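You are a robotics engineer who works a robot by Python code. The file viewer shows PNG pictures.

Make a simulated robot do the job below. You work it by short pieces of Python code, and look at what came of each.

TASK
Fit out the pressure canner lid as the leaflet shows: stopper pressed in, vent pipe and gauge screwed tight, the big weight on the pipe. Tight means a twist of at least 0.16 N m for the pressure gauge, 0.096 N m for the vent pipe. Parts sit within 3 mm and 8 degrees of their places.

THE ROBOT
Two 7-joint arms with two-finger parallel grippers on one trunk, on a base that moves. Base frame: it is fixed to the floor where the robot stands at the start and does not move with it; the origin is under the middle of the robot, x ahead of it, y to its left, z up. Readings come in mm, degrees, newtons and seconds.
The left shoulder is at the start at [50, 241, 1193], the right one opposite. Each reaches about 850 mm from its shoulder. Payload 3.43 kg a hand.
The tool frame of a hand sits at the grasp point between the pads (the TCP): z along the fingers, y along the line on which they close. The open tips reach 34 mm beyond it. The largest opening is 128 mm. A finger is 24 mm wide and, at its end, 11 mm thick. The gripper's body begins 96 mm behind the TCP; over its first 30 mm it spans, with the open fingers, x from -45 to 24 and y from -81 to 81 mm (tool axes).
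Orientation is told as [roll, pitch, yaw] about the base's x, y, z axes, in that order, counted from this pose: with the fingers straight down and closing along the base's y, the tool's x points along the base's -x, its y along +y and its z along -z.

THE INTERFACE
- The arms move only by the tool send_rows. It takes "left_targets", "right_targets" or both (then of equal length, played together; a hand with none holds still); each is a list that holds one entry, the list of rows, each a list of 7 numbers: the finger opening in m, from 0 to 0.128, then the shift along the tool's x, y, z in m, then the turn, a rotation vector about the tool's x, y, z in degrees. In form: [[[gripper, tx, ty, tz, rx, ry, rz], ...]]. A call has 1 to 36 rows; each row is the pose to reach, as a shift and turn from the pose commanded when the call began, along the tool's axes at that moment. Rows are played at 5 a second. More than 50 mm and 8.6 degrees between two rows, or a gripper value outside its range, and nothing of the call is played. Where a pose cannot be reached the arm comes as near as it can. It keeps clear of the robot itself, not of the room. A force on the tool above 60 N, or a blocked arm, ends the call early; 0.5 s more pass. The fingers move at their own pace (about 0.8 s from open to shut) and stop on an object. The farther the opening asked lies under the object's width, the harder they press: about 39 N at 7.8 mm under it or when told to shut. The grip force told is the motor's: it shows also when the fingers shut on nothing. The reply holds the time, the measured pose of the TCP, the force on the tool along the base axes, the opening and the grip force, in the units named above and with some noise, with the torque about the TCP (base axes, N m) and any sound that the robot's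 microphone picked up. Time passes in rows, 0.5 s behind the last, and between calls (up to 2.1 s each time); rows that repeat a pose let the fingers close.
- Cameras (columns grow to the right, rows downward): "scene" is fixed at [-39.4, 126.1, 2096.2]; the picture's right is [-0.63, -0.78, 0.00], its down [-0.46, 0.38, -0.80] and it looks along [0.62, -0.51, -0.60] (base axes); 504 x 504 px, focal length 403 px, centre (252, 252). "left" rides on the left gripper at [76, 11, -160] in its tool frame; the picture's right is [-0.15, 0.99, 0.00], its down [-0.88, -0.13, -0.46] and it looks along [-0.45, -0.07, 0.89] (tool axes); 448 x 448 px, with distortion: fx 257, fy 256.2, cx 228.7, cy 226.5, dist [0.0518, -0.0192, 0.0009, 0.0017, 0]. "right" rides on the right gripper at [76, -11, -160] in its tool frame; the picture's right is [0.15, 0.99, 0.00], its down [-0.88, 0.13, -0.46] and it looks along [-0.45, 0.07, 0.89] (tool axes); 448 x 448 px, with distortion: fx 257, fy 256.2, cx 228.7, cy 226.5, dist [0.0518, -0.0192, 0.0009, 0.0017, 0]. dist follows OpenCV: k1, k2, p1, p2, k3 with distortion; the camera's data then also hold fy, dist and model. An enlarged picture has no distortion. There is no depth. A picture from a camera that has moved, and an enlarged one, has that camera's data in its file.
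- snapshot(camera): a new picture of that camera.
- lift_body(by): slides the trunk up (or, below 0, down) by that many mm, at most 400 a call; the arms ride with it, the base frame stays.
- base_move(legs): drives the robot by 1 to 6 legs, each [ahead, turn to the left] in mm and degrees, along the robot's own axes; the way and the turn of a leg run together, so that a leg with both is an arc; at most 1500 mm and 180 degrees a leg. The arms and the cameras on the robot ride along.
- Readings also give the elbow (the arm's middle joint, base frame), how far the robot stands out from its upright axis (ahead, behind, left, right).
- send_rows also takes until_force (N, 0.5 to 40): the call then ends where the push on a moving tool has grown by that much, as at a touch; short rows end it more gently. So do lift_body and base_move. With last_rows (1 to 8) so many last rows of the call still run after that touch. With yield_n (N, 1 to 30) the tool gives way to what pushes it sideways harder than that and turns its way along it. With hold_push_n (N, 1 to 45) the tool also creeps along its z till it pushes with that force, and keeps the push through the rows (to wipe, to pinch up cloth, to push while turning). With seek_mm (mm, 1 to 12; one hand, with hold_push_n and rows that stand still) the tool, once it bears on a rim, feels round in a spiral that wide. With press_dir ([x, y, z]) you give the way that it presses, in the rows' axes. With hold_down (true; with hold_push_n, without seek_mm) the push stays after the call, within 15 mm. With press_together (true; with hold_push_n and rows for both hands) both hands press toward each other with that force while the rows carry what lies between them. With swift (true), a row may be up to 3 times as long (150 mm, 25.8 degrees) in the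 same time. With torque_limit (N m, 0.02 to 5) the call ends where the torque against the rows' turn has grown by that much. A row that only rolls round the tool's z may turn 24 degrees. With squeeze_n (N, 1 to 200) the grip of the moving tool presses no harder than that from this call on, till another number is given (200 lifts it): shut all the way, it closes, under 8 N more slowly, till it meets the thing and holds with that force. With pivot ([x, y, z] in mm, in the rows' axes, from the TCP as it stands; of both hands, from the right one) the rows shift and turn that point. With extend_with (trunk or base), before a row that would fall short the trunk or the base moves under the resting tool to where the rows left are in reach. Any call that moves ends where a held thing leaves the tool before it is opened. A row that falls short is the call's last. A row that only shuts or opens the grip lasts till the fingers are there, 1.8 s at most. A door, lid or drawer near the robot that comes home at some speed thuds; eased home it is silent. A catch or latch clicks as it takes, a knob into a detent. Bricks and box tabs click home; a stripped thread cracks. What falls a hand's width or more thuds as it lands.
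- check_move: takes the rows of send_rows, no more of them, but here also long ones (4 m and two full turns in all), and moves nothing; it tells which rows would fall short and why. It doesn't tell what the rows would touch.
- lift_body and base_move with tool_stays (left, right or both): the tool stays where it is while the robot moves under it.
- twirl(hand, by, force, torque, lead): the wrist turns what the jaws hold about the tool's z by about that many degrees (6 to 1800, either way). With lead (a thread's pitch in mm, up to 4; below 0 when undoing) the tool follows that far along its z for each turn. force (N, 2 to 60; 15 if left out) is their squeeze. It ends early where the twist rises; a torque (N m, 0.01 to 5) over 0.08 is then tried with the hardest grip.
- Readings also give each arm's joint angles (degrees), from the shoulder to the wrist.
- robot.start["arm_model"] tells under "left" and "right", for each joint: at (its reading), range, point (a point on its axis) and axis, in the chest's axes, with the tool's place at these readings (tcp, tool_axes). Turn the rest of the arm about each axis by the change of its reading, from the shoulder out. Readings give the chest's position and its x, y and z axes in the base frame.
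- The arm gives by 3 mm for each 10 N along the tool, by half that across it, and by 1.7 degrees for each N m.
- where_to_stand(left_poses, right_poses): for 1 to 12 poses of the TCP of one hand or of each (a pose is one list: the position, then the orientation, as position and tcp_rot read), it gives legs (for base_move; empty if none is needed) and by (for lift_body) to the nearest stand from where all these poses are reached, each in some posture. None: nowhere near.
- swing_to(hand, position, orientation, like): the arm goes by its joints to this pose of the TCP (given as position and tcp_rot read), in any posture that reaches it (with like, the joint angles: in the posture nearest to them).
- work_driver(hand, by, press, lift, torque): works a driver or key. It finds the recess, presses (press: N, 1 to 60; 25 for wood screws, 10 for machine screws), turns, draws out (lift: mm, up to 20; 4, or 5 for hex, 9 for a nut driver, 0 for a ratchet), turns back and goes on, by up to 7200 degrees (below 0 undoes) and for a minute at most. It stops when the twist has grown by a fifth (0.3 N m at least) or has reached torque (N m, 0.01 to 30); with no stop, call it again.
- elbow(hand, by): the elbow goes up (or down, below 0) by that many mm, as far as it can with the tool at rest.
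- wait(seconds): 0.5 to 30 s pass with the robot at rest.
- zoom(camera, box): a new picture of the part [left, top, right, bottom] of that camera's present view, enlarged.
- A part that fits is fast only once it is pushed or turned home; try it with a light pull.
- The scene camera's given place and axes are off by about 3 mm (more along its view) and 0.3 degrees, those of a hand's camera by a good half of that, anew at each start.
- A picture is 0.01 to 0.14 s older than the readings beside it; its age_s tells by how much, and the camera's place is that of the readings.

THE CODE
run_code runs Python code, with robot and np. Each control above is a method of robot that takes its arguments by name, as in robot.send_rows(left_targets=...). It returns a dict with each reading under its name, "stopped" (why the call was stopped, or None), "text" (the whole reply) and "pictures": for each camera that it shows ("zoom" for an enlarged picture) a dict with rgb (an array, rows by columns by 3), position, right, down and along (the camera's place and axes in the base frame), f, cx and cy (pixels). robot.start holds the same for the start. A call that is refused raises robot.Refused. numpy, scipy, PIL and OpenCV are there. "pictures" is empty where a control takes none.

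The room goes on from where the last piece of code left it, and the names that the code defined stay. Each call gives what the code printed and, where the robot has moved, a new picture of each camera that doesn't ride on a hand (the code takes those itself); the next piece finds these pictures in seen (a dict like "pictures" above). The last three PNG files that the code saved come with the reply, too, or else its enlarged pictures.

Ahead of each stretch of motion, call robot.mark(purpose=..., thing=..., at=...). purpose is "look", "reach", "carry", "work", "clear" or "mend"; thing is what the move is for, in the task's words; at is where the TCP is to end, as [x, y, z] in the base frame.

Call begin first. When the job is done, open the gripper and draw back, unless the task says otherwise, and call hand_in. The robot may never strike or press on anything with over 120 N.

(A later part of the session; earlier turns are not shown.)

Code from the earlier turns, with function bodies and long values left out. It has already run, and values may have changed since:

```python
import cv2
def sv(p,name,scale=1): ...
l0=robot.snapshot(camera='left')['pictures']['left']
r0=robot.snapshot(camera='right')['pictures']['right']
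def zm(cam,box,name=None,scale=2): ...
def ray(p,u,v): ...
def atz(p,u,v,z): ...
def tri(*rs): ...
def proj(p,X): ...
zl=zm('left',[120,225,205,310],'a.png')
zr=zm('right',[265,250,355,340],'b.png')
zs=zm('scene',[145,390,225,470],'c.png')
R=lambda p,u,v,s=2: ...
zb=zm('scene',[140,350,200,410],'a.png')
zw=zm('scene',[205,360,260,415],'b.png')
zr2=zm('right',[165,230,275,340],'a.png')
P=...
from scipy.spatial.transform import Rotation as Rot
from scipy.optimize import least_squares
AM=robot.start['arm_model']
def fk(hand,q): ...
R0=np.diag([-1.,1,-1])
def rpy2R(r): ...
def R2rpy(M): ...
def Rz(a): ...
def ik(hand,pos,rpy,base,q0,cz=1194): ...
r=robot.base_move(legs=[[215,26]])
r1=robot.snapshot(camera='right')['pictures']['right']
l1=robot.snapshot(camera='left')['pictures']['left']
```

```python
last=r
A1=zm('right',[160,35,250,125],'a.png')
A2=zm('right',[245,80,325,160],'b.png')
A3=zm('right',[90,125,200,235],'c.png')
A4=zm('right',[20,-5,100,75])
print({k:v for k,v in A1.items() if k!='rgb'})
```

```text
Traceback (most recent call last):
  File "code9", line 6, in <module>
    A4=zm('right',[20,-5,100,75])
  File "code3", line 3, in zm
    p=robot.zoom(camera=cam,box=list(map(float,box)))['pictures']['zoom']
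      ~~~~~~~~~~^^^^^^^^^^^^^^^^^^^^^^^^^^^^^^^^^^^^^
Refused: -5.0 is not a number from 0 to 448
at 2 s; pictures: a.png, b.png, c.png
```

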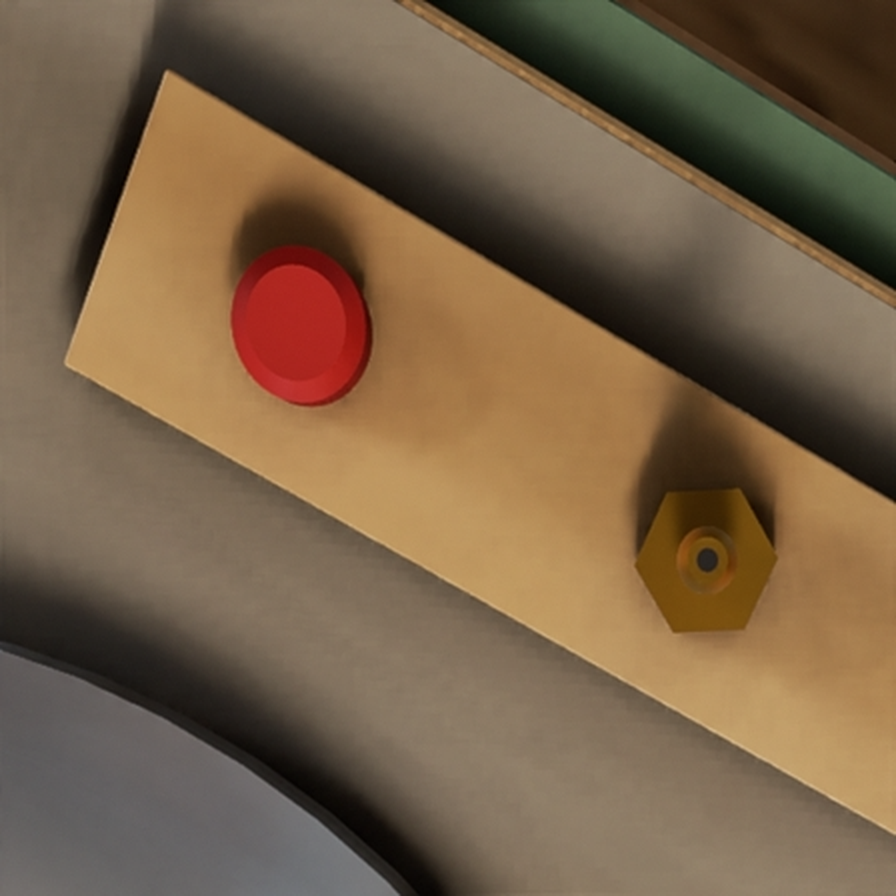

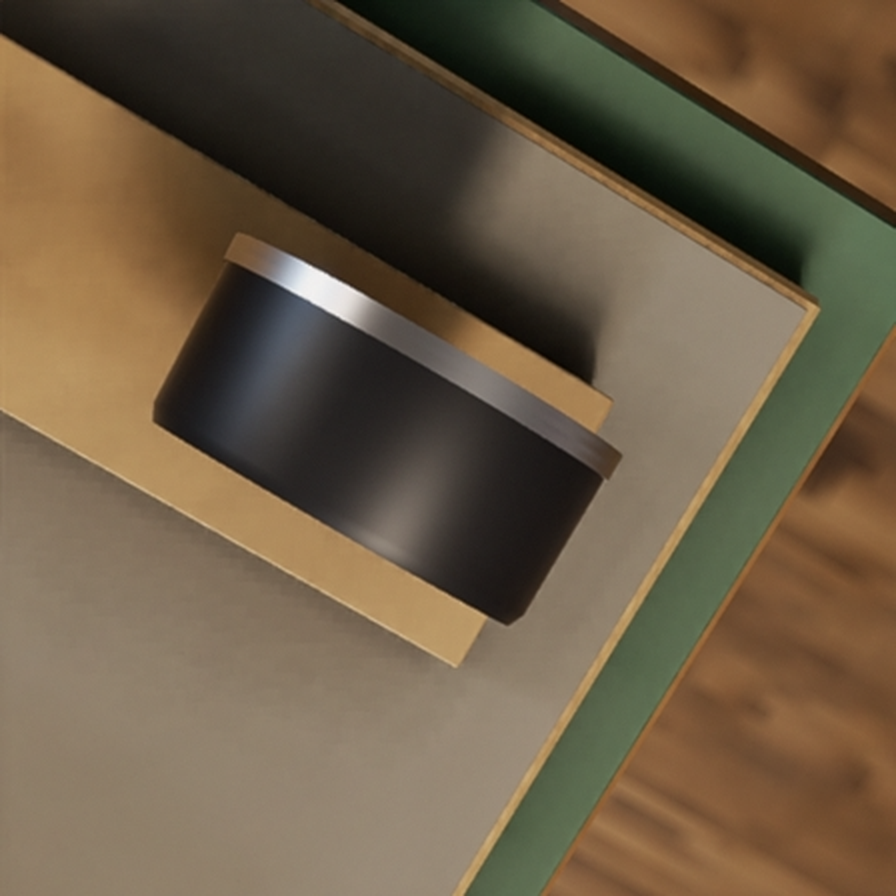

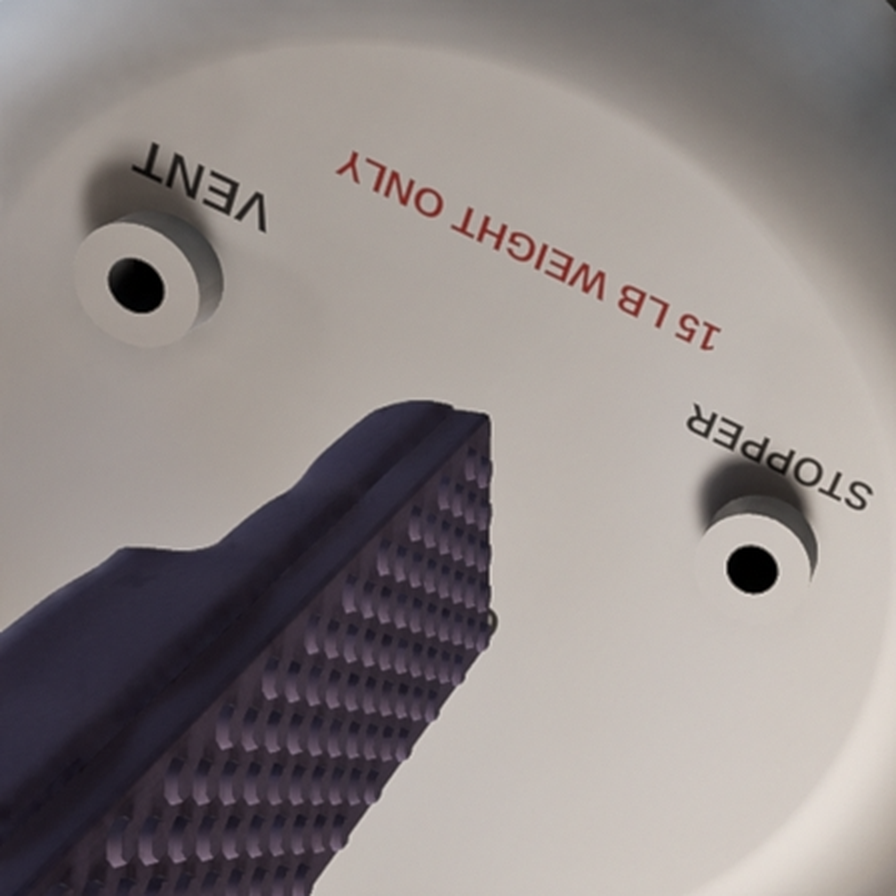

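```python
A4=zm('right',[20,0,95,75],'a.png')
L1=zm('left',[0,105,75,180],'b.png')
print('stopper top',tri(R(A1,296,322),R(zr,113,381)),tri(R(A1,296,322),R(zs,716,310)))
print('vent tip',tri(R(A1,707,559),R(zl,295,545)),tri(R(A1,707,559),R(zs,508,432)))
print('hex top',tri(R(A1,706,560),R(zl,322,479),R(zr,422,393)))
print('rack c1',tri(R(A1,167,70),R(zr2,785,388)),tri(R(A1,167,70),R(zs,855,310)))
print('rack c2',tri(R(A1,65,363),R(zs,755,215)))
print('rack c3',tri(R(A2,612,399),R(zl,767,264)),'c4',tri(R(A2,457,667),R(zl,824,406)))
print('board c',tri(R(A2,808,309),R(zl,831,123)))
print('stopper hole',tri(R(A3,752,569),R(zb,238,688)),'vent hole',tri(R(A3,136,285),R(zb,727,314)))
Z=lambda p,u,v,z: atz(p,u/2,v/2,z)
hx=np.array([Z(A1,u,v,889) for u,v in [(667,491),(739,488),(777,557),(745,629),(674,633),(635,564)]]);print(hx,hx.mean(0),np.linalg.norm(hx-hx.mean(0),axis=1),np.degrees(np.arctan2(*(hx-hx.mean(0))[:,1::-1].T)))
print('stopper width',np.linalg.norm(Z(A1,231,322,889)-Z(A1,368,326,889)))
print('gauge',[Z(A2,u,v,915) for u,v in [(237,233),(622,455),(515,625),(152,418)]])
```

```text
stopper top (array([ 632.11, -207.53,  887.4 ]), [0.04707613943512224, 0.04707613943504201]) (array([ 631.63, -207.92,  895.49]), [1.6646742308247275, 1.6646742308247444])
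vent tip (array([ 624.23, -142.75,  913.8 ]), [0.6842718930713597, 0.6842718930714814]) (array([ 623.55, -144.2 ,  918.99]), [0.9480779689835794, 0.9480779689837013])
hex top (array([ 624.26, -143.22,  889.83]), [0.4865976744231109, 0.780590476732064, 0.4293226266957566])
rack c1 (array([ 616.95, -239.56,  877.06]), [0.6578775991487563, 0.6578775991487129]) (array([ 616.47, -239.78,  881.48]), [1.7361117513429396, 1.7361117513428466])
rack c2 (array([ 654.86, -234.41,  882.98]), [1.7078845604053865, 1.7078845604054227])
rack c3 (array([590.99, -37.28, 877.75]), [0.9274128819849751, 0.9274128819849614]) c4 (array([629.87, -32.19, 877.76]), [0.5663342451643701, 0.5663342451644869])
board c (array([565.58, -19.3 , 864.56]), [0.8956468876626656, 0.8956468876626242])
stopper hole (array([ 782.28, -124.21,  931.22]), [0.10941159881327375, 0.1094115988132513]) vent hole (array([ 796.86, -243.13,  933.46]), [1.7322897225065303, 1.732289722506489])
[[ 619.74 -152.9   889.  ]
 [ 613.57 -144.62  889.  ]
 [ 617.61 -135.05  889.  ]
 [ 627.89 -133.47  889.  ]
 [ 634.23 -141.73  889.  ]
 [ 630.04 -151.46  889.  ]] [ 623.85 -143.21  889.  ] [10.53 10.37 10.26 10.54 10.48 10.32] [-112.96 -172.14  127.38   67.46    8.1   -53.15]
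stopper width 19.109089146718524
gauge [array([605.68, -97.54, 915.  ]), array([597.9 , -41.81, 915.  ]), array([621.15, -39.49, 915.  ]), array([628.19, -93.32, 915.  ])]
at 2 s; pictures: a.png, b.png
```

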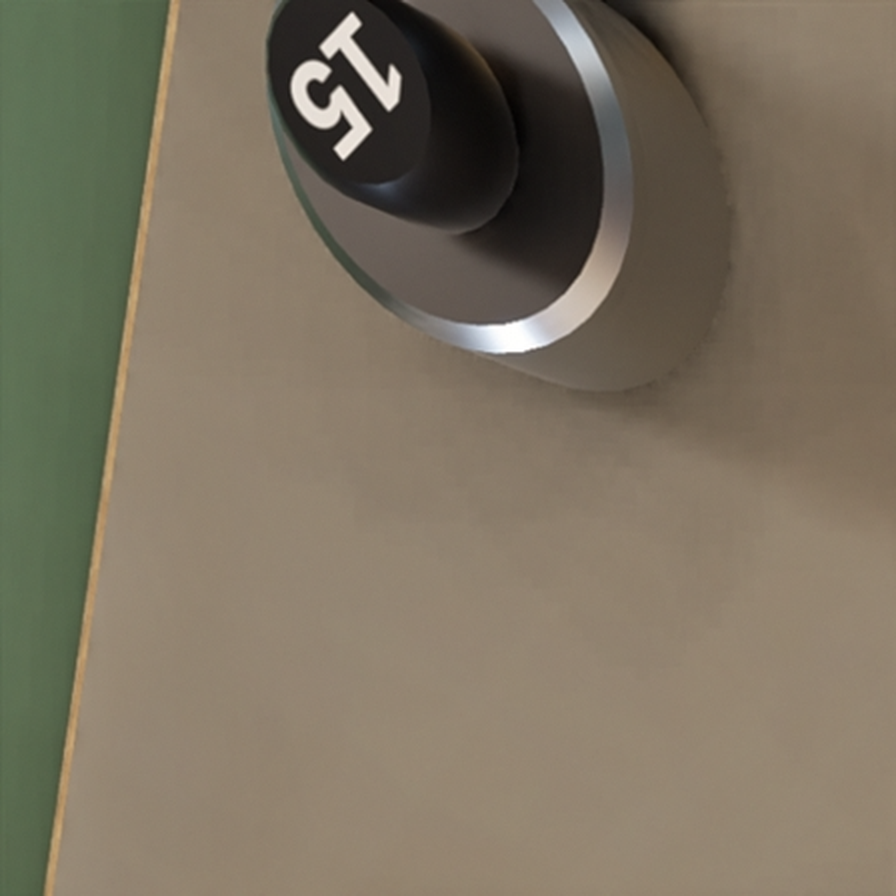

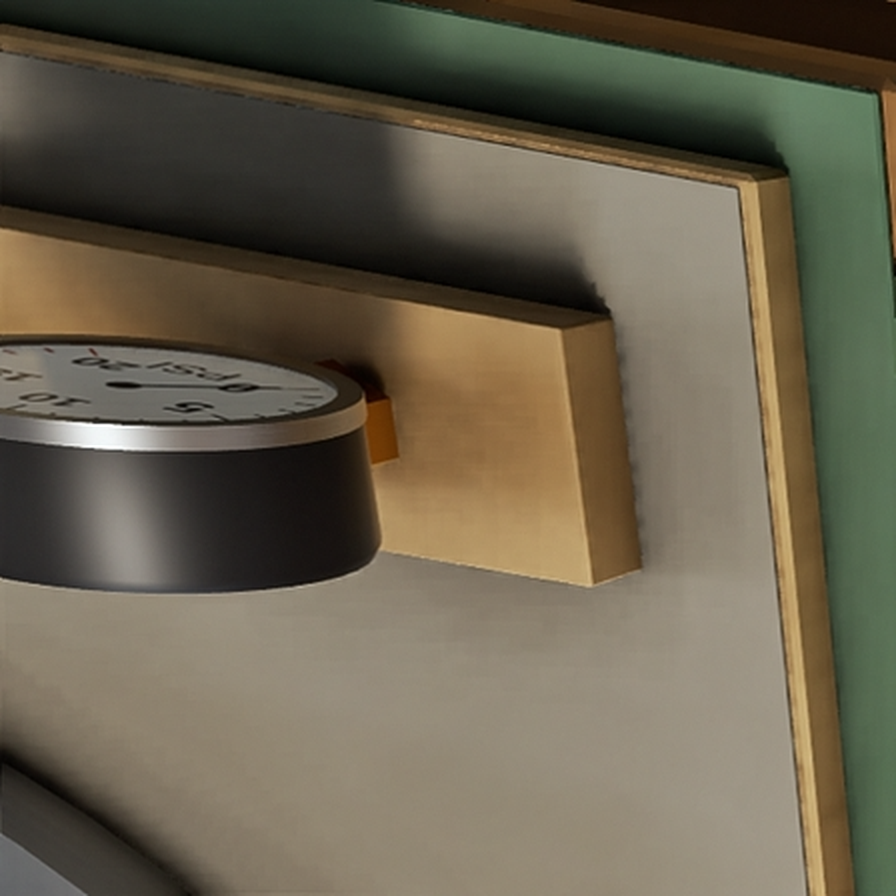

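```python
from scipy.spatial.transform import Slerp
S={'p':np.array(last['right_position'],float),'M':rpy2R(last['right_tcp_rot']),'g':128.}
def brief(r):
    ks=['time_s','stopped','right_position','right_tcp_rot','right_force','right_torque','right_finger_gap','right_grip_force','right_joint angles']
    print('\n'.join(l for l in r['text'].split('\n') if not l.startswith(('left_','trunk','robot x','stands','chest'))),'| stopped:',r['stopped'])
def row(p,M,g):
    return [float(g)/1000]+list(S['M'].T@(np.array(p,float)-S['p'])/1000)+list(Rot.from_matrix(S['M'].T@M).as_rotvec(degrees=True))
def sync(r):
    S['p']=np.array(r['right_position'],float);S['M']=rpy2R(r['right_tcp_rot'])
def plan(pts,yaw=None,g=None,v=32,rad=25,n=None,gspan=(0,1),rspan=(0,1)):
    P=[S['p']]+[np.array(p,float) for p in pts];C=[P[0]]
    for i in range(1,len(P)-1):
        a,b,c=P[i-1],P[i],P[i+1];la,lc=np.linalg.norm(a-b),np.linalg.norm(c-b)
        s=b+(a-b)/la*min(rad,la/2);e=b+(c-b)/lc*min(rad,lc/2)
        C+=[(1-t)**2*s+2*t*(1-t)*b+t*t*e for t in np.linspace(0,1,12)]
    C=np.array(C+[P[-1]]);L=np.r_[0,np.cumsum(np.linalg.norm(np.diff(C,axis=0),axis=1))]
    M1=S['M'] if yaw is None else rpy2R([0,0,yaw])
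    rv=Rot.from_matrix(S['M'].T@M1).as_rotvec(degrees=True)
    g1=S['g'] if g is None else g
    if n is None: n=int(max(2,np.ceil(L[-1]/v*1.3),np.ceil(np.linalg.norm(rv)/(rspan[1]-rspan[0])*1.3/8)))
    out=[]
    for k in range(1,n+1):
        t=k/n;s=0.5*t+0.5*(3*t*t-2*t**3)
        sp=lambda a:np.clip((s-a[0])/(a[1]-a[0]),0,1)
        p=np.array([np.interp(s*L[-1],L,C[:,j]) for j in range(3)])
        out.append((p,S['M']@Rot.from_rotvec(rv*sp(rspan),degrees=True).as_matrix(),S['g']+(g1-S['g'])*sp(gspan)))
    return out
def play(poses,quiet=False,**kw):
    global last
    rows=[[float(x) for x in row(*q)] for q in poses]
    r=robot.send_rows(right_targets=[rows],**kw);last=r
    S['p'],S['M'],S['g']=np.array(poses[-1][0],float),poses[-1][1],poses[-1][2]
    if not quiet: brief(r);print('cmd',S['p'],R2rpy(S['M']))
    return r
def chk(poses): print(robot.check_move(right_targets=[[[float(x) for x in row(*q)] for q in poses]])['text'])
def snap(name='a.png',cam='right'):
    p=robot.snapshot(camera=cam)['pictures'][cam];sv(p,name,2);return p
def zat(X,half=40,name=None,cam='right'):
    p=robot.snapshot(camera=cam)['pictures'][cam];u,v=proj(p,np.array(X,float));W=p['rgb'].shape[0]
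    u=np.clip(u,half,W-half);v=np.clip(v,half,W-half)
    return zm(cam,[u-half,v-half,u+half,v+half],name)
pl=plan([[632.1,-207.5,1010],[632.1,-207.5,955]],yaw=7.5,g=42,rad=40)
chk(pl)
robot.mark(purpose='reach',thing='stopper',at=[632,-207.5,913])
play(pl)
r2=snap('a.png');B1=zat([632,-207.5,900],55,'b.png')
```

```text
every row is in reach
time_s: 5.0
right_position: [633.5, -206.8, 956.7]
right_tcp_rot: [-0.1, 0.2, 7.7]
right_force: [0.7, -0.2, -1.4]
right_torque: [0.0, -0.02, 0.0]
right_finger_gap: 41.9
right_grip_force: 0.1
right_joint angles: [-42.5, 71.3, 50.6, 133.3, -95.6, 104.3, -132.5]
right_elbow: [451.2, -434.1, 1121.9]
right joints allow a turn about the tool's z of: [300.0, -40.0] | stopped: None
cmd [ 632.1 -207.5  955. ] [0.  0.  7.5]
at 5 s; pictures: scene, a.png, b.png
```

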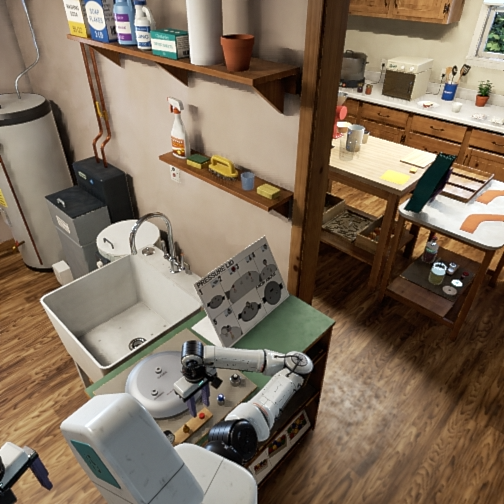

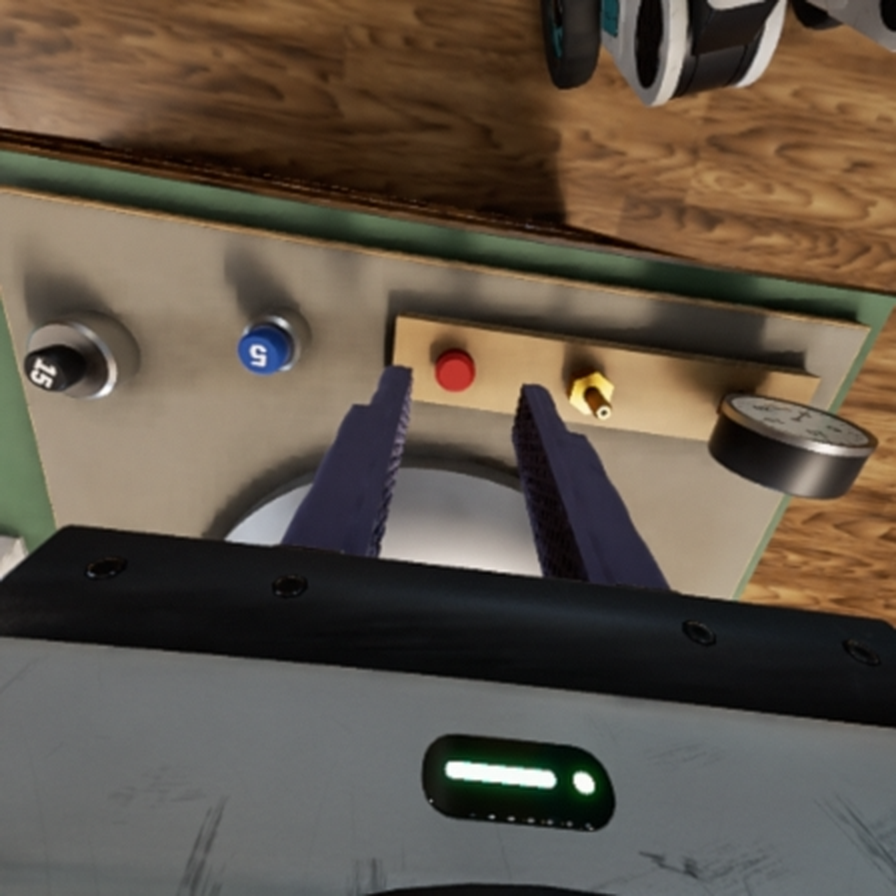

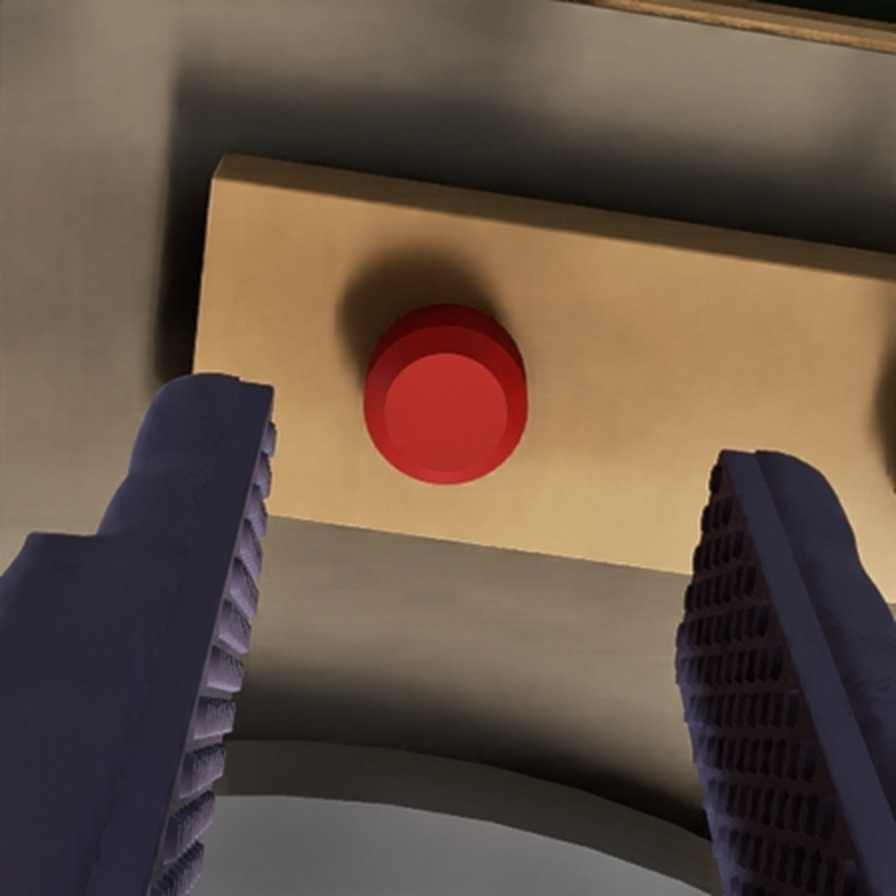

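```python
for i in range(3):
    s=robot.snapshot(camera='right');print(s['pictures']['right']['position'],s.get('right_position'),s['text'][:200])
B2=zat([624,-143,900],40,'a.png');B3=zat([614,-68,915],52,'b.png');B4=zat([675,-380,890],42,'c.png')
print('stopper top',tri(R(A1,296,322),R(B1,446,412),R(zr,113,381)),tri(R(A1,296,322),R(B1,446,412)))
print('rack c1',tri(R(A1,167,70),R(B1,212,177)))
def intool(X,r=None):
    r=r or last;return rpy2R(r['right_tcp_rot']).T@(np.array(X)-r['right_position'])
def toolray(p,u,v,r=None):
    r=r or last;o,d=R(p,u,v);M=rpy2R(r['right_tcp_rot']);return M.T@(o-r['right_position']),M.T@d
def toolat(p,u,v,ax,val,r=None):
    o,d=toolray(p,u,v,r);return o+d*(val-o[ax])/d[ax]
print('tips',toolat(B1,273,387,2,34),toolat(B1,722,450,2,34),toolat(B1,685,640,2,34))
print(toolray(B1,0,0)[0])
```

```text
[ 559.9 -227.3 1117. ] None taken
[ 559.9 -227.3 1117. ] None taken
[ 559.9 -227.3 1117. ] None taken
stopper top (array([ 632.21, -207.59,  887.4 ]), [0.1610756309825008, 0.22408641839528715, 0.06567874656370826]) (array([ 632.2 , -207.6 ,  887.66]), [0.18614958364306827, 0.1861495836431823])
rack c1 (array([ 616.72, -239.71,  874.97]), [0.31694023067050114, 0.3169402306706045])
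tips [ 12.62 -18.97  34.  ] [12.65 24.91 34.  ] [-7.8  25.29 34.  ]
[  76.24  -10.73 -160.02]
at 5 s; pictures: a.png, b.png, c.png
```

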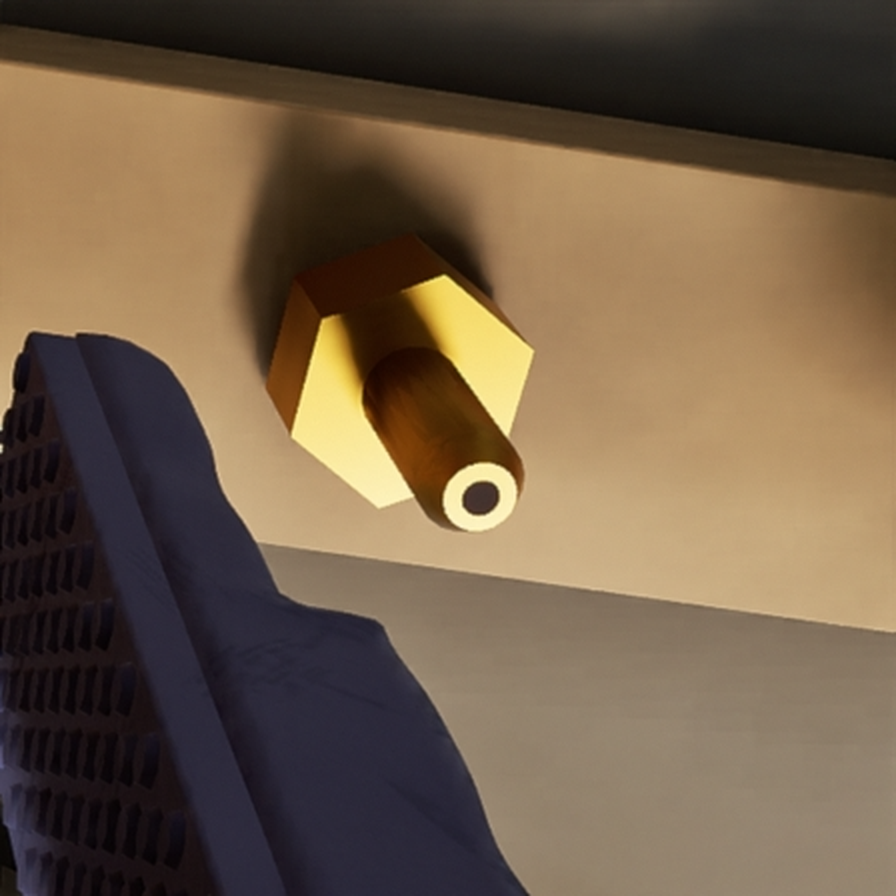

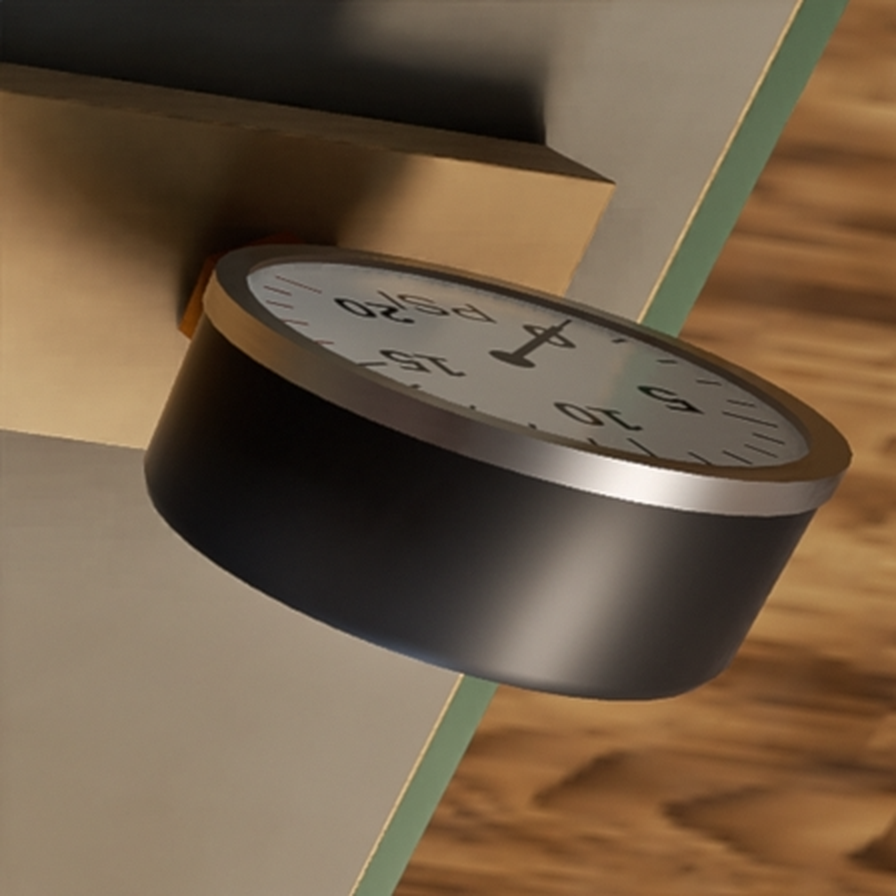

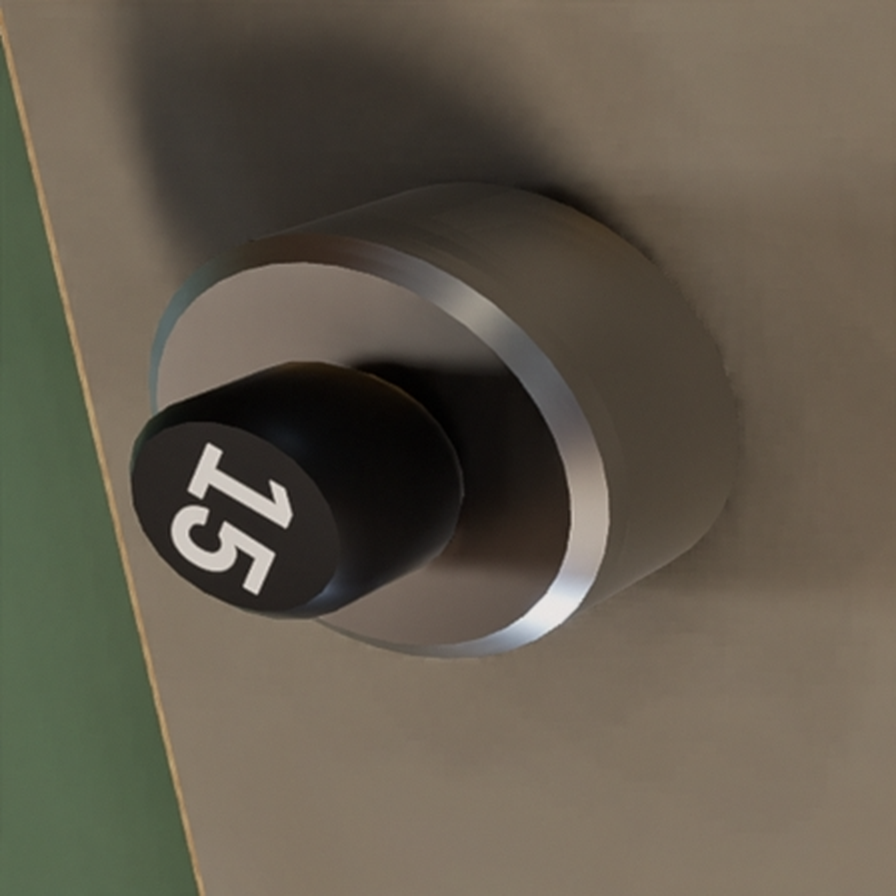

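```python
OBS={
'stop':[('r',A1,296,322),('r',B1,446,412),('r',zr,113,381),('s',zs,716,310)],
'tip':[('r',A1,707,559),('r',B2,481,497),('l',zl,295,545),('s',zs,508,432)],
'h1':[('r',A1,739,488),('r',B2,444,274),('r',zr,428,355)],
'h2':[('r',A1,667,491),('r',B2,322,318),('r',zr,382,373)],
'h3':[('r',A1,777,557),('r',B2,534,351),('r',zr,469,375)],
'h4':[('r',A1,635,564),('r',B2,291,434)],
'h5':[('r',A1,674,633),('r',B2,380,508)],
'h1b':[('r',B2,415,234),('r',zr,415,319),('l',zl,322,410)],
'c1':[('r',A1,167,70),('r',B1,212,177),('r',zr2,785,388),('s',zs,855,310)],
'c2':[('r',A1,65,363),('s',zs,755,215)],
'c3':[('r',A2,612,399),('r',B3,616,182),('l',zl,767,264),('l',L1,560,329)],
'c4':[('r',A2,457,667),('l',zl,824,406),('l',L1,592,586)],
'bc':[('r',A2,808,309),('l',zl,831,123),('l',L1,738,188)],
'gc':[('r',B3,512,359),('l',zl,595,447),('l',L1,124,385),('s',zs,286,660)],
'w':[('r',B4,235,513),('r',A4,349,82),('s',zw,556,283)],
'hs':[('r',A3,752,569),('s',zb,238,688)],
'hv':[('r',A3,136,285),('s',zb,727,314)],
}
def cray(c,p,u,v,x=None):
    x=CAL if x is None else x;k='rls'.index(c)*6
    o,d=R(p,u,v);C=np.array([p['right'],p['down'],p['along']]).T
    return o+C@x[k:k+3],C@Rot.from_rotvec(x[k+3:k+6],degrees=True).as_matrix()@C.T@d
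rB=last;rA=r
# finger pad tip corners: (pic, reading, u, v, side y, side x, gap)
FO=[(B1,rB,273,387,-1,1,41.9),(B1,rB,722,450,1,1,41.9),(B1,rB,685,640,1,-1,41.9),(A3,rA,490,414,-1,1,128),(r1,rA,628,400,1,1,128)]
def ba(verbose=True):
    global CAL,PT
    names=list(OBS)
    def f(x):
        res=[]
        for n in names:
            rs=[cray(*o,x) for o in OBS[n]];X,_=tri(*rs)
            for (o,d) in rs: res+=list(np.cross(X-o,d)/(0.25+np.linalg.norm(X-o)*0.0006))
        for p,rr,u,v,sy,sx,gap in FO:
            o,d=cray('r',p,u,v,x);X=np.array(rr['right_position'])+rpy2R(rr['right_tcp_rot'])@np.array([sx*x[18],sy*(gap/2+x[19]),x[20]])
            res+=list(np.cross(X-o,d)/(0.35 if sx>0 else 1.0))
        sg=np.array([1.7,1.7,2.5,.17,.17,.17]*2+[3,3,5,.3,.3,.3])
        return np.r_[res,x[:18]/sg,(x[18]-11)/1.5,(x[19]-.7)/1,(x[20]-34)/.5]
    s=least_squares(f,np.r_[np.zeros(18),11,.7,34]);CAL=s.x
    PT={n:tri(*[cray(*o) for o in OBS[n]])[0] for n in names}
    if verbose:
        print(s.cost,CAL,np.sqrt(np.diag(np.linalg.inv(s.jac.T@s.jac)))[:6])
        for n in names: print(n,PT[n],np.round(tri(*[cray(*o) for o in OBS[n]])[1],2))
ba()
B5=zm('right',[240,180,290,230],'a.png')
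```

```text
28.621276288581676 [-3.17  1.98 -0.15  0.19 -0.06 -0.07 -1.24 -0.33  0.37 -0.02 -0.13  0.07
  0.27  0.81  0.63 -0.02 -0.07 -0.15 10.13  1.06 34.04] [0.26 0.51 1.18 0.04 0.05 0.06]
stop [ 634.24 -210.77  886.89] [0.26 0.41 0.95 0.41]
tip [ 625.84 -146.09  911.41] [0.36 0.27 0.23 0.18]
h1 [ 615.74 -147.75  887.78] [0.19 0.19 0.21]
h2 [ 621.98 -155.98  887.68] [0.09 0.04 0.06]
h3 [ 619.74 -137.93  887.86] [0.15 0.11 0.04]
h4 [ 632.45 -154.45  887.01] [0.06 0.06]
h5 [ 636.63 -144.63  887.26] [0.04 0.04]
h1b [ 615.73 -147.2   875.76] [0.08 0.35 0.34]
c1 [ 618.71 -242.85  875.6 ] [0.34 0.26 0.49 0.6 ]
c2 [ 657.29 -237.    877.11] [0.69 0.62]
c3 [592.29 -39.97 875.38] [0.34 0.38 0.31 0.17]
c4 [631.56 -34.96 875.29] [0.26 0.21 0.1 ]
bc [566.86 -21.88 861.86] [0.28 0.26 0.03]
gc [604.86 -73.09 919.02] [0.37 0.22 0.24 0.2 ]
w [ 678.11 -380.5   902.54] [0.04 0.56 0.53]
hs [ 788.19 -125.77  921.19] [1.03 0.98]
hv [ 801.55 -245.87  926.66] [1.45 1.42]
at 5 s; pictures: a.png
```

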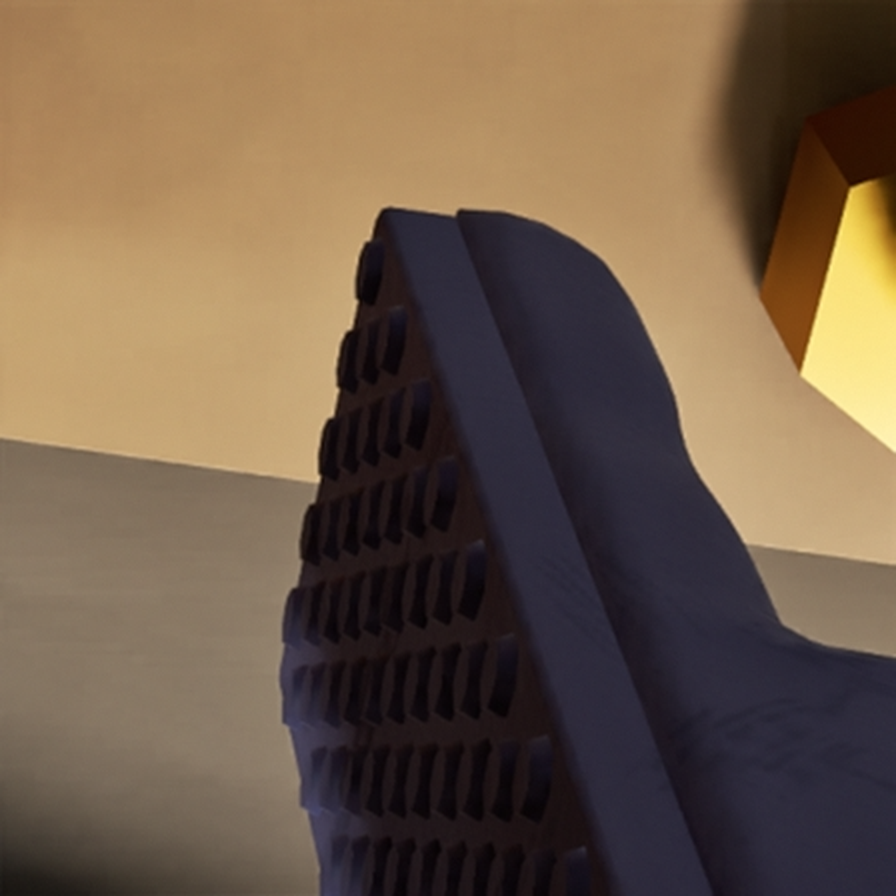

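```python
sync(last)
robot.mark(purpose='reach',thing='stopper',at=[634.2,-210.8,911.8])
play(plan([[634.2,-210.8,935],[634.2,-210.8,911.8]],yaw=7.5,g=32,n=4))
rC=last;C1=zat([634,-210,885],45,'a.png')
```

```text
time_s: 6.6
right_position: [634.5, -210.0, 911.5]
right_tcp_rot: [0.1, -0.1, 7.2]
right_force: [0.2, 0.6, -0.5]
right_torque: [0.03, 0.01, -0.02]
right_finger_gap: 31.0
right_grip_force: 0.0
right_joint angles: [-45.3, 68.3, 44.3, 132.3, -103.1, 97.7, -134.8]
right_elbow: [437.3, -435.8, 1112.3]
right joints allow a turn about the tool's z of: [310.0, -30.0] | stopped: None
cmd [ 634.2 -210.8  911.8] [0.  0.  7.5]
at 7 s; pictures: scene, a.png
```

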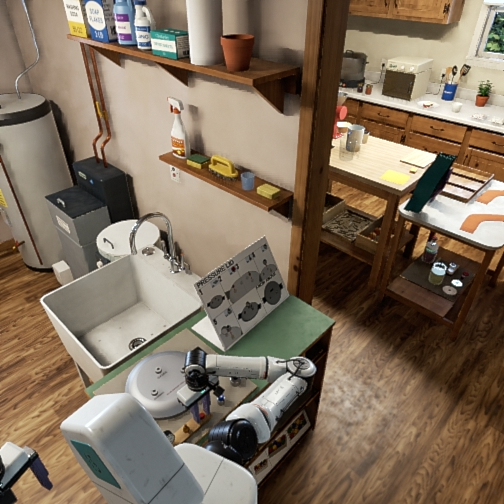

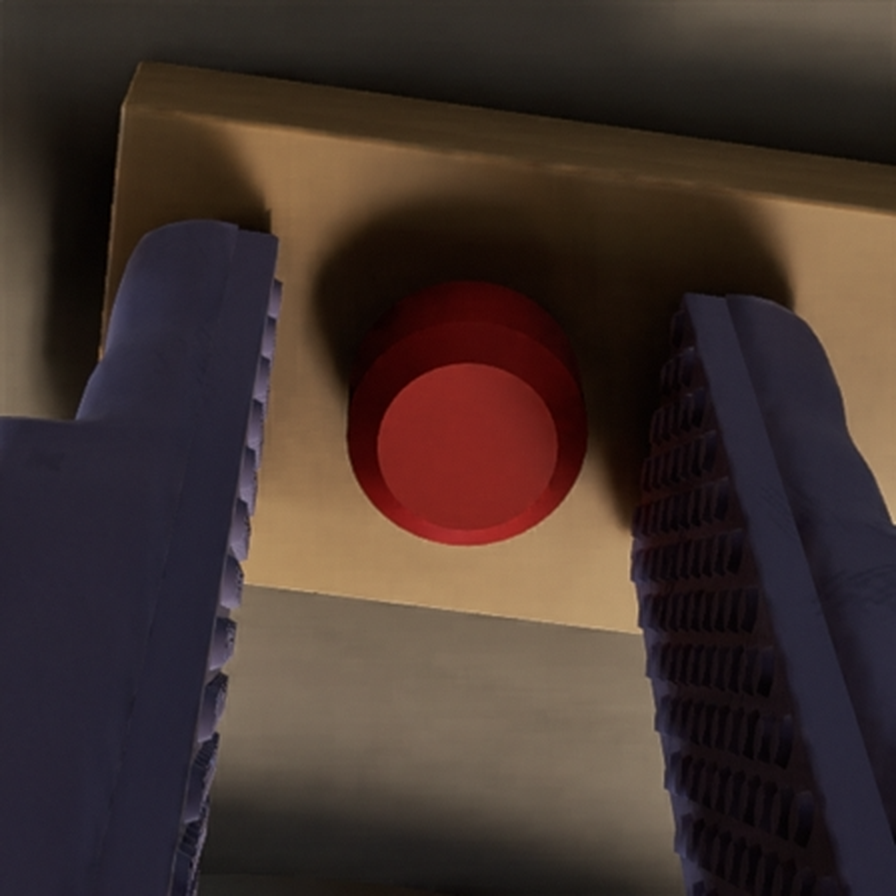

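```python
OBS['stop'].append(('r',C1,467,446));OBS['c1'].append(('r',C1,122,103))
FO+=[(C1,rC,278,236,-1,1,31.0),(C1,rC,685,293,1,1,31.0)]
ba()
print('stop in tool',intool(PT['stop']))
play([(S['p'],S['M'],0)])
rC2=last;C2=zat([634,-210,885],45,'a.png')
```

```text
66.54439902664555 [-2.19  2.16 -0.01  0.17 -0.13 -0.12 -1.06 -0.29  0.42 -0.02 -0.11  0.05
  0.24  0.83  0.55 -0.02 -0.1  -0.17 10.35  0.98 34.05] [0.23 0.51 1.09 0.04 0.04 0.06]
stop [ 634.58 -210.38  886.92] [0.21 0.44 1.02 0.36 0.74]
tip [ 625.88 -145.56  911.7 ] [0.45 0.21 0.28 0.1 ]
h1 [ 615.86 -147.23  887.84] [0.19 0.29 0.32]
h2 [ 622.11 -155.45  887.75] [0.1  0.16 0.17]
h3 [ 619.86 -137.41  887.92] [0.19 0.24 0.14]
h4 [ 632.54 -153.88  887.22] [0.07 0.07]
h5 [ 636.71 -144.07  887.45] [0.09 0.09]
h1b [ 615.82 -146.73  875.9 ] [0.09 0.43 0.33]
c1 [ 618.95 -242.51  875.7 ] [0.45 0.12 0.41 0.63 0.7 ]
c2 [ 657.47 -236.5   877.34] [0.69 0.62]
c3 [592.38 -39.56 875.44] [0.36 0.43 0.31 0.16]
c4 [631.66 -34.53 875.34] [0.28 0.2  0.11]
bc [567.   -21.5  861.85] [0.26 0.27 0.06]
gc [604.9  -72.64 919.18] [0.36 0.22 0.29 0.2 ]
w [ 678.37 -379.98  902.67] [0.1  0.51 0.52]
hs [ 788.17 -125.19  921.58] [1.03 0.98]
hv [ 801.64 -245.26  927.  ] [1.46 1.43]
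stop in tool [ 0.02 -0.43 24.58]
time_s: 7.2
right_position: [634.5, -210.0, 911.5]
right_tcp_rot: [0.1, -0.1, 7.2]
right_force: [0.4, 0.2, 0.2]
right_mean force: [-0.23, 0.08, -0.18]
right_torque: [0.02, -0.03, -0.01]
right_finger_gap: 17.2
right_grip_force: 38.9
right_joint angles: [-45.3, 68.3, 44.3, 132.3, -103.1, 97.7, -134.8]
right_elbow: [437.3, -435.8, 1112.3]
right joints allow a turn about the tool's z of: [310.0, -30.0] | stopped: None
cmd [ 634.2 -210.8  911.8] [0.  0.  7.5]
at 7 s; pictures: scene, a.png
```

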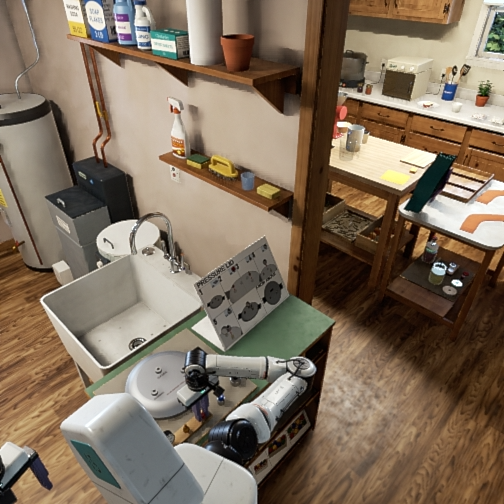

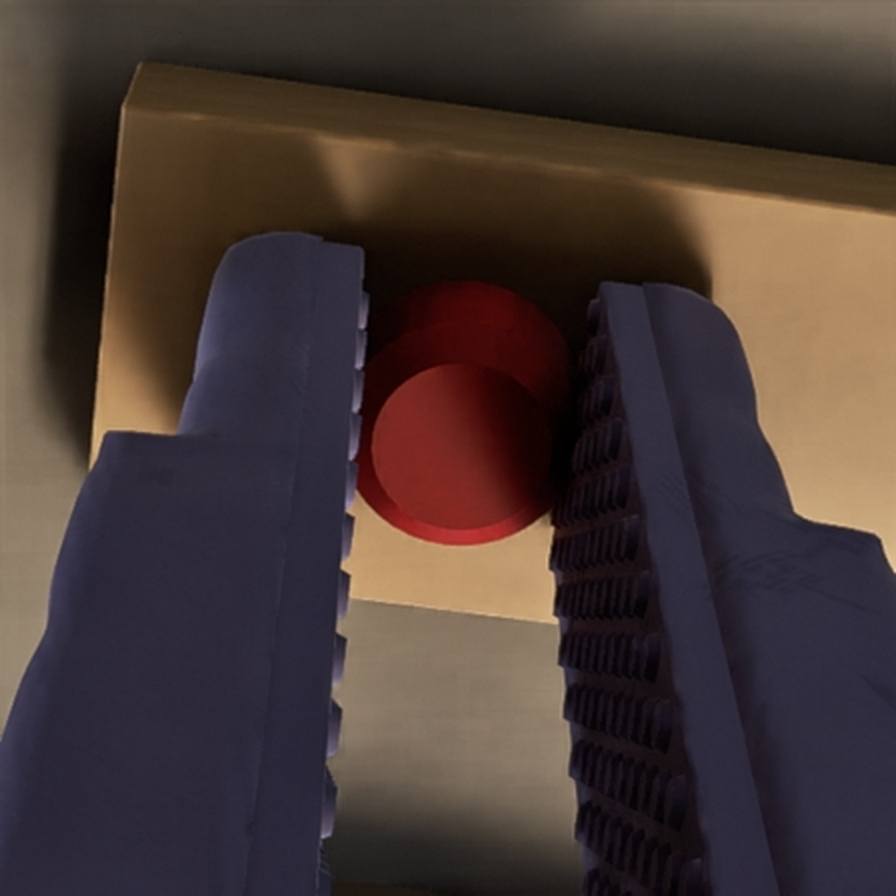

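```python
robot.mark(purpose='carry',thing='stopper',at=[788,-125.5,1002])
pl=plan([[634.2,-210.8,926]],n=2)
p0=S['p'].copy();S['p']=np.array([634.2,-210.8,926.])
pl+=plan([[634.2,-210.8,975],[700,-175,1008],[787.5,-125.8,1002]],rad=35,v=36);S['p']=p0
play(pl)
rD=last;r3=snap('a.png');D1=zat([788,-125,940],45,'b.png')
```

```text
time_s: 9.9
right_position: [786.1, -126.2, 1002.3]
right_tcp_rot: [0.1, -0.1, 7.2]
right_force: [0.4, 0.1, 0.0]
right_torque: [0.01, -0.01, -0.05]
right_finger_gap: 17.2
right_grip_force: 39.4
right_joint angles: [-49.2, 112.8, 46.7, 98.8, -76.0, 83.1, -135.9]
right_elbow: [584.5, -346.7, 1269.6]
right joints allow a turn about the tool's z of: [330.0, -30.0] | stopped: None
cmd [ 787.5 -125.8 1002. ] [0.  0.  7.5]
at 10 s; pictures: scene, a.png, b.png
```

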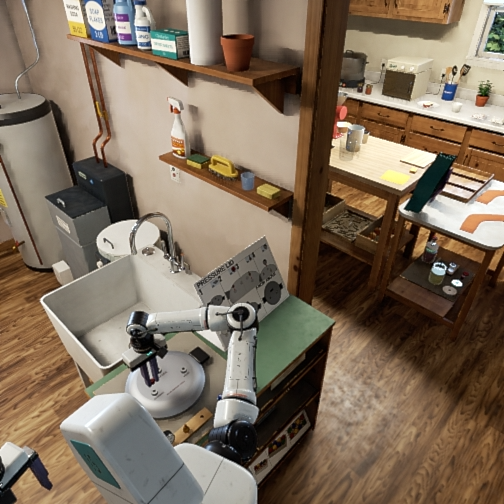

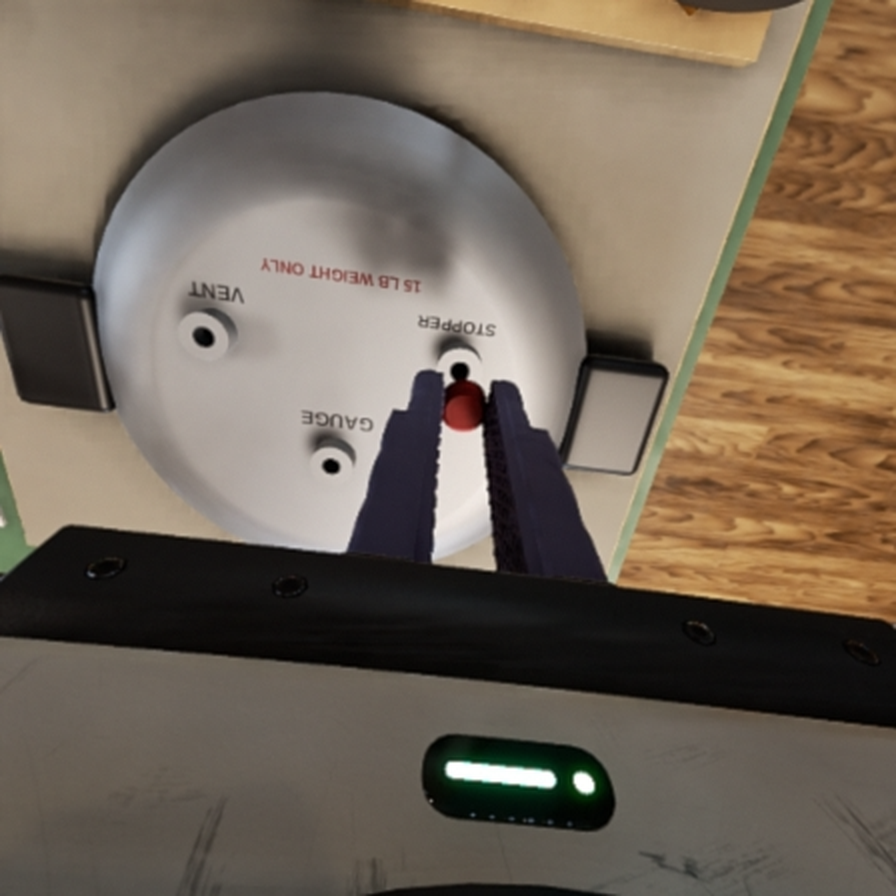

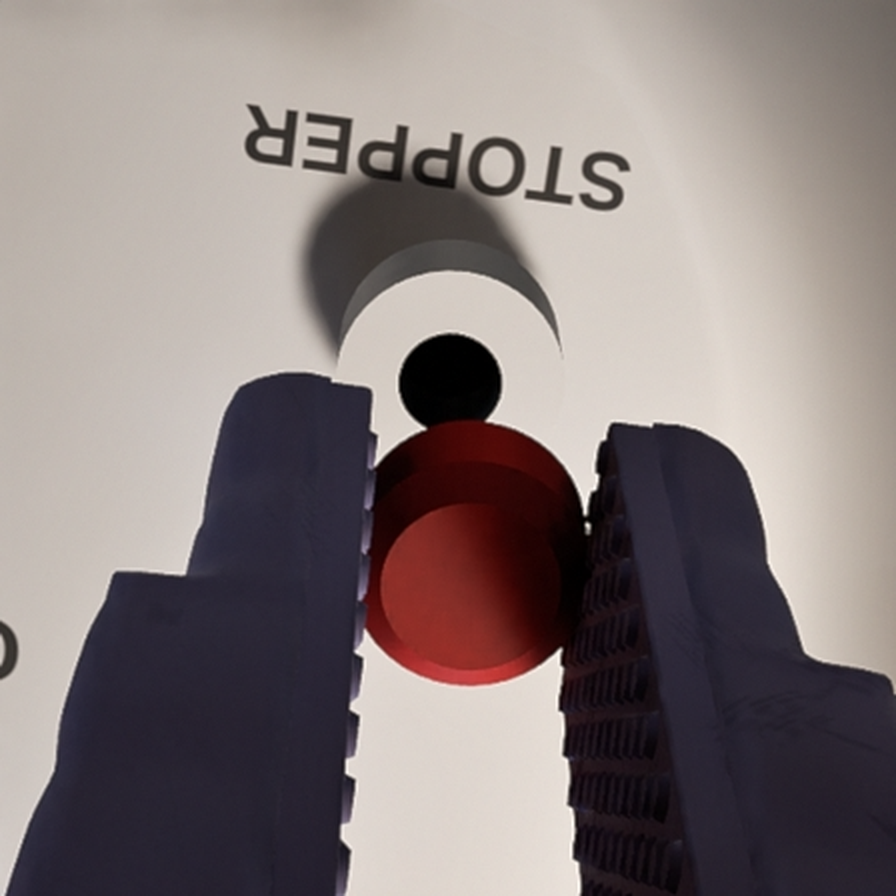

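```python
D2=zm('right',[72,135,138,201],'a.png');D3=zm('right',[135,198,201,264],'b.png');D4=zm('right',[340,0,410,70],'c.png')
def blob(p,u,v,th=60,win=70):
    g=np.asarray(p['rgb']).astype(float).mean(2);g=cv2.resize(g,None,fx=4,fy=4,interpolation=cv2.INTER_CUBIC)
    m=(g<th).astype('uint8');n,lab=cv2.connectedComponents(m);k=lab[int(v*2),int(u*2)]
    c=max(cv2.findContours((lab==k).astype('uint8'),cv2.RETR_EXTERNAL,cv2.CHAIN_APPROX_NONE)[0],key=len)
    e=cv2.fitEllipse(c);return (e[0][0]+.5)/2,(e[0][1]+.5)/2,e[1][0]/2,e[1][1]/2
for p,X in ((D2,PT['hv']),):
    print(proj(p,X)*2)
print(blob(A3,752,569,90),blob(A3,136,285,80),blob(zb,238,688,90),blob(zb,727,314,90),blob(zb,305,320,90))
for p,rr,u,v,sy,sx,gap in FO+[(C2,rC2,364,247,-1,1,17.2),(C2,rC2,602,282,1,1,17.2),(D1,rD,372,387,-1,1,17.2),(D1,rD,611,423,1,1,17.2)]:
    C=np.array([p['right'],p['down'],p['along']]);M=rpy2R(rr['right_tcp_rot'])
    print(gap,toolat(p,u,v,2,34,rr),toolray(p,u,v,rr)[0],np.round((M.T@p['along'])*1000,1))
```

```text
[346.78 433.39]
(752.3085327148438, 569.6583251953125, 46.17475509643555, 51.24943542480469) (136.44583129882812, 285.82757568359375, 48.70697021484375, 60.32874298095703) (238.6084747314453, 688.50341796875, 41.388545989990234, 53.57759094238281) (727.7474365234375, 314.6783752441406, 39.09344482421875, 49.7127571105957) (305.36785888671875, 321.0370788574219, 37.82329177856445, 50.66579818725586)
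41.9 [ 12.62 -18.97  34.  ] [  76.24  -10.73 -160.02] [-449.9   66.9  890.6]
41.9 [12.65 24.91 34.  ] [  76.24  -10.73 -160.02] [-449.9   66.9  890.6]
41.9 [-7.8  25.29 34.  ] [  76.24  -10.73 -160.02] [-449.9   66.9  890.6]
128 [ 11.64 -61.27  34.  ] [  74.83  -10.18 -160.23] [-448.1   66.9  891.5]
128 [10.8 68.4 34. ] [  74.83  -10.18 -160.23] [-448.1   66.9  891.5]
31.0 [ 13.21 -15.3   34.  ] [  76.67  -12.78 -159.56] [-450.4   67.2  890.3]
31.0 [13.22 17.23 34.  ] [  76.67  -12.78 -159.56] [-450.4   67.2  890.3]
17.2 [13.3  -8.53 34.  ] [  76.67  -12.78 -159.56] [-450.4   67.   890.3]
17.2 [13.17 10.52 34.  ] [  76.67  -12.78 -159.56] [-450.4   67.   890.3]
17.2 [11.92 -7.39 34.  ] [  74.89  -11.49 -159.35] [-449.   67.  891.]
17.2 [11.74 11.69 34.  ] [  74.89  -11.49 -159.35] [-449.   67.  891.]
at 10 s; pictures: a.png, b.png, c.png
```

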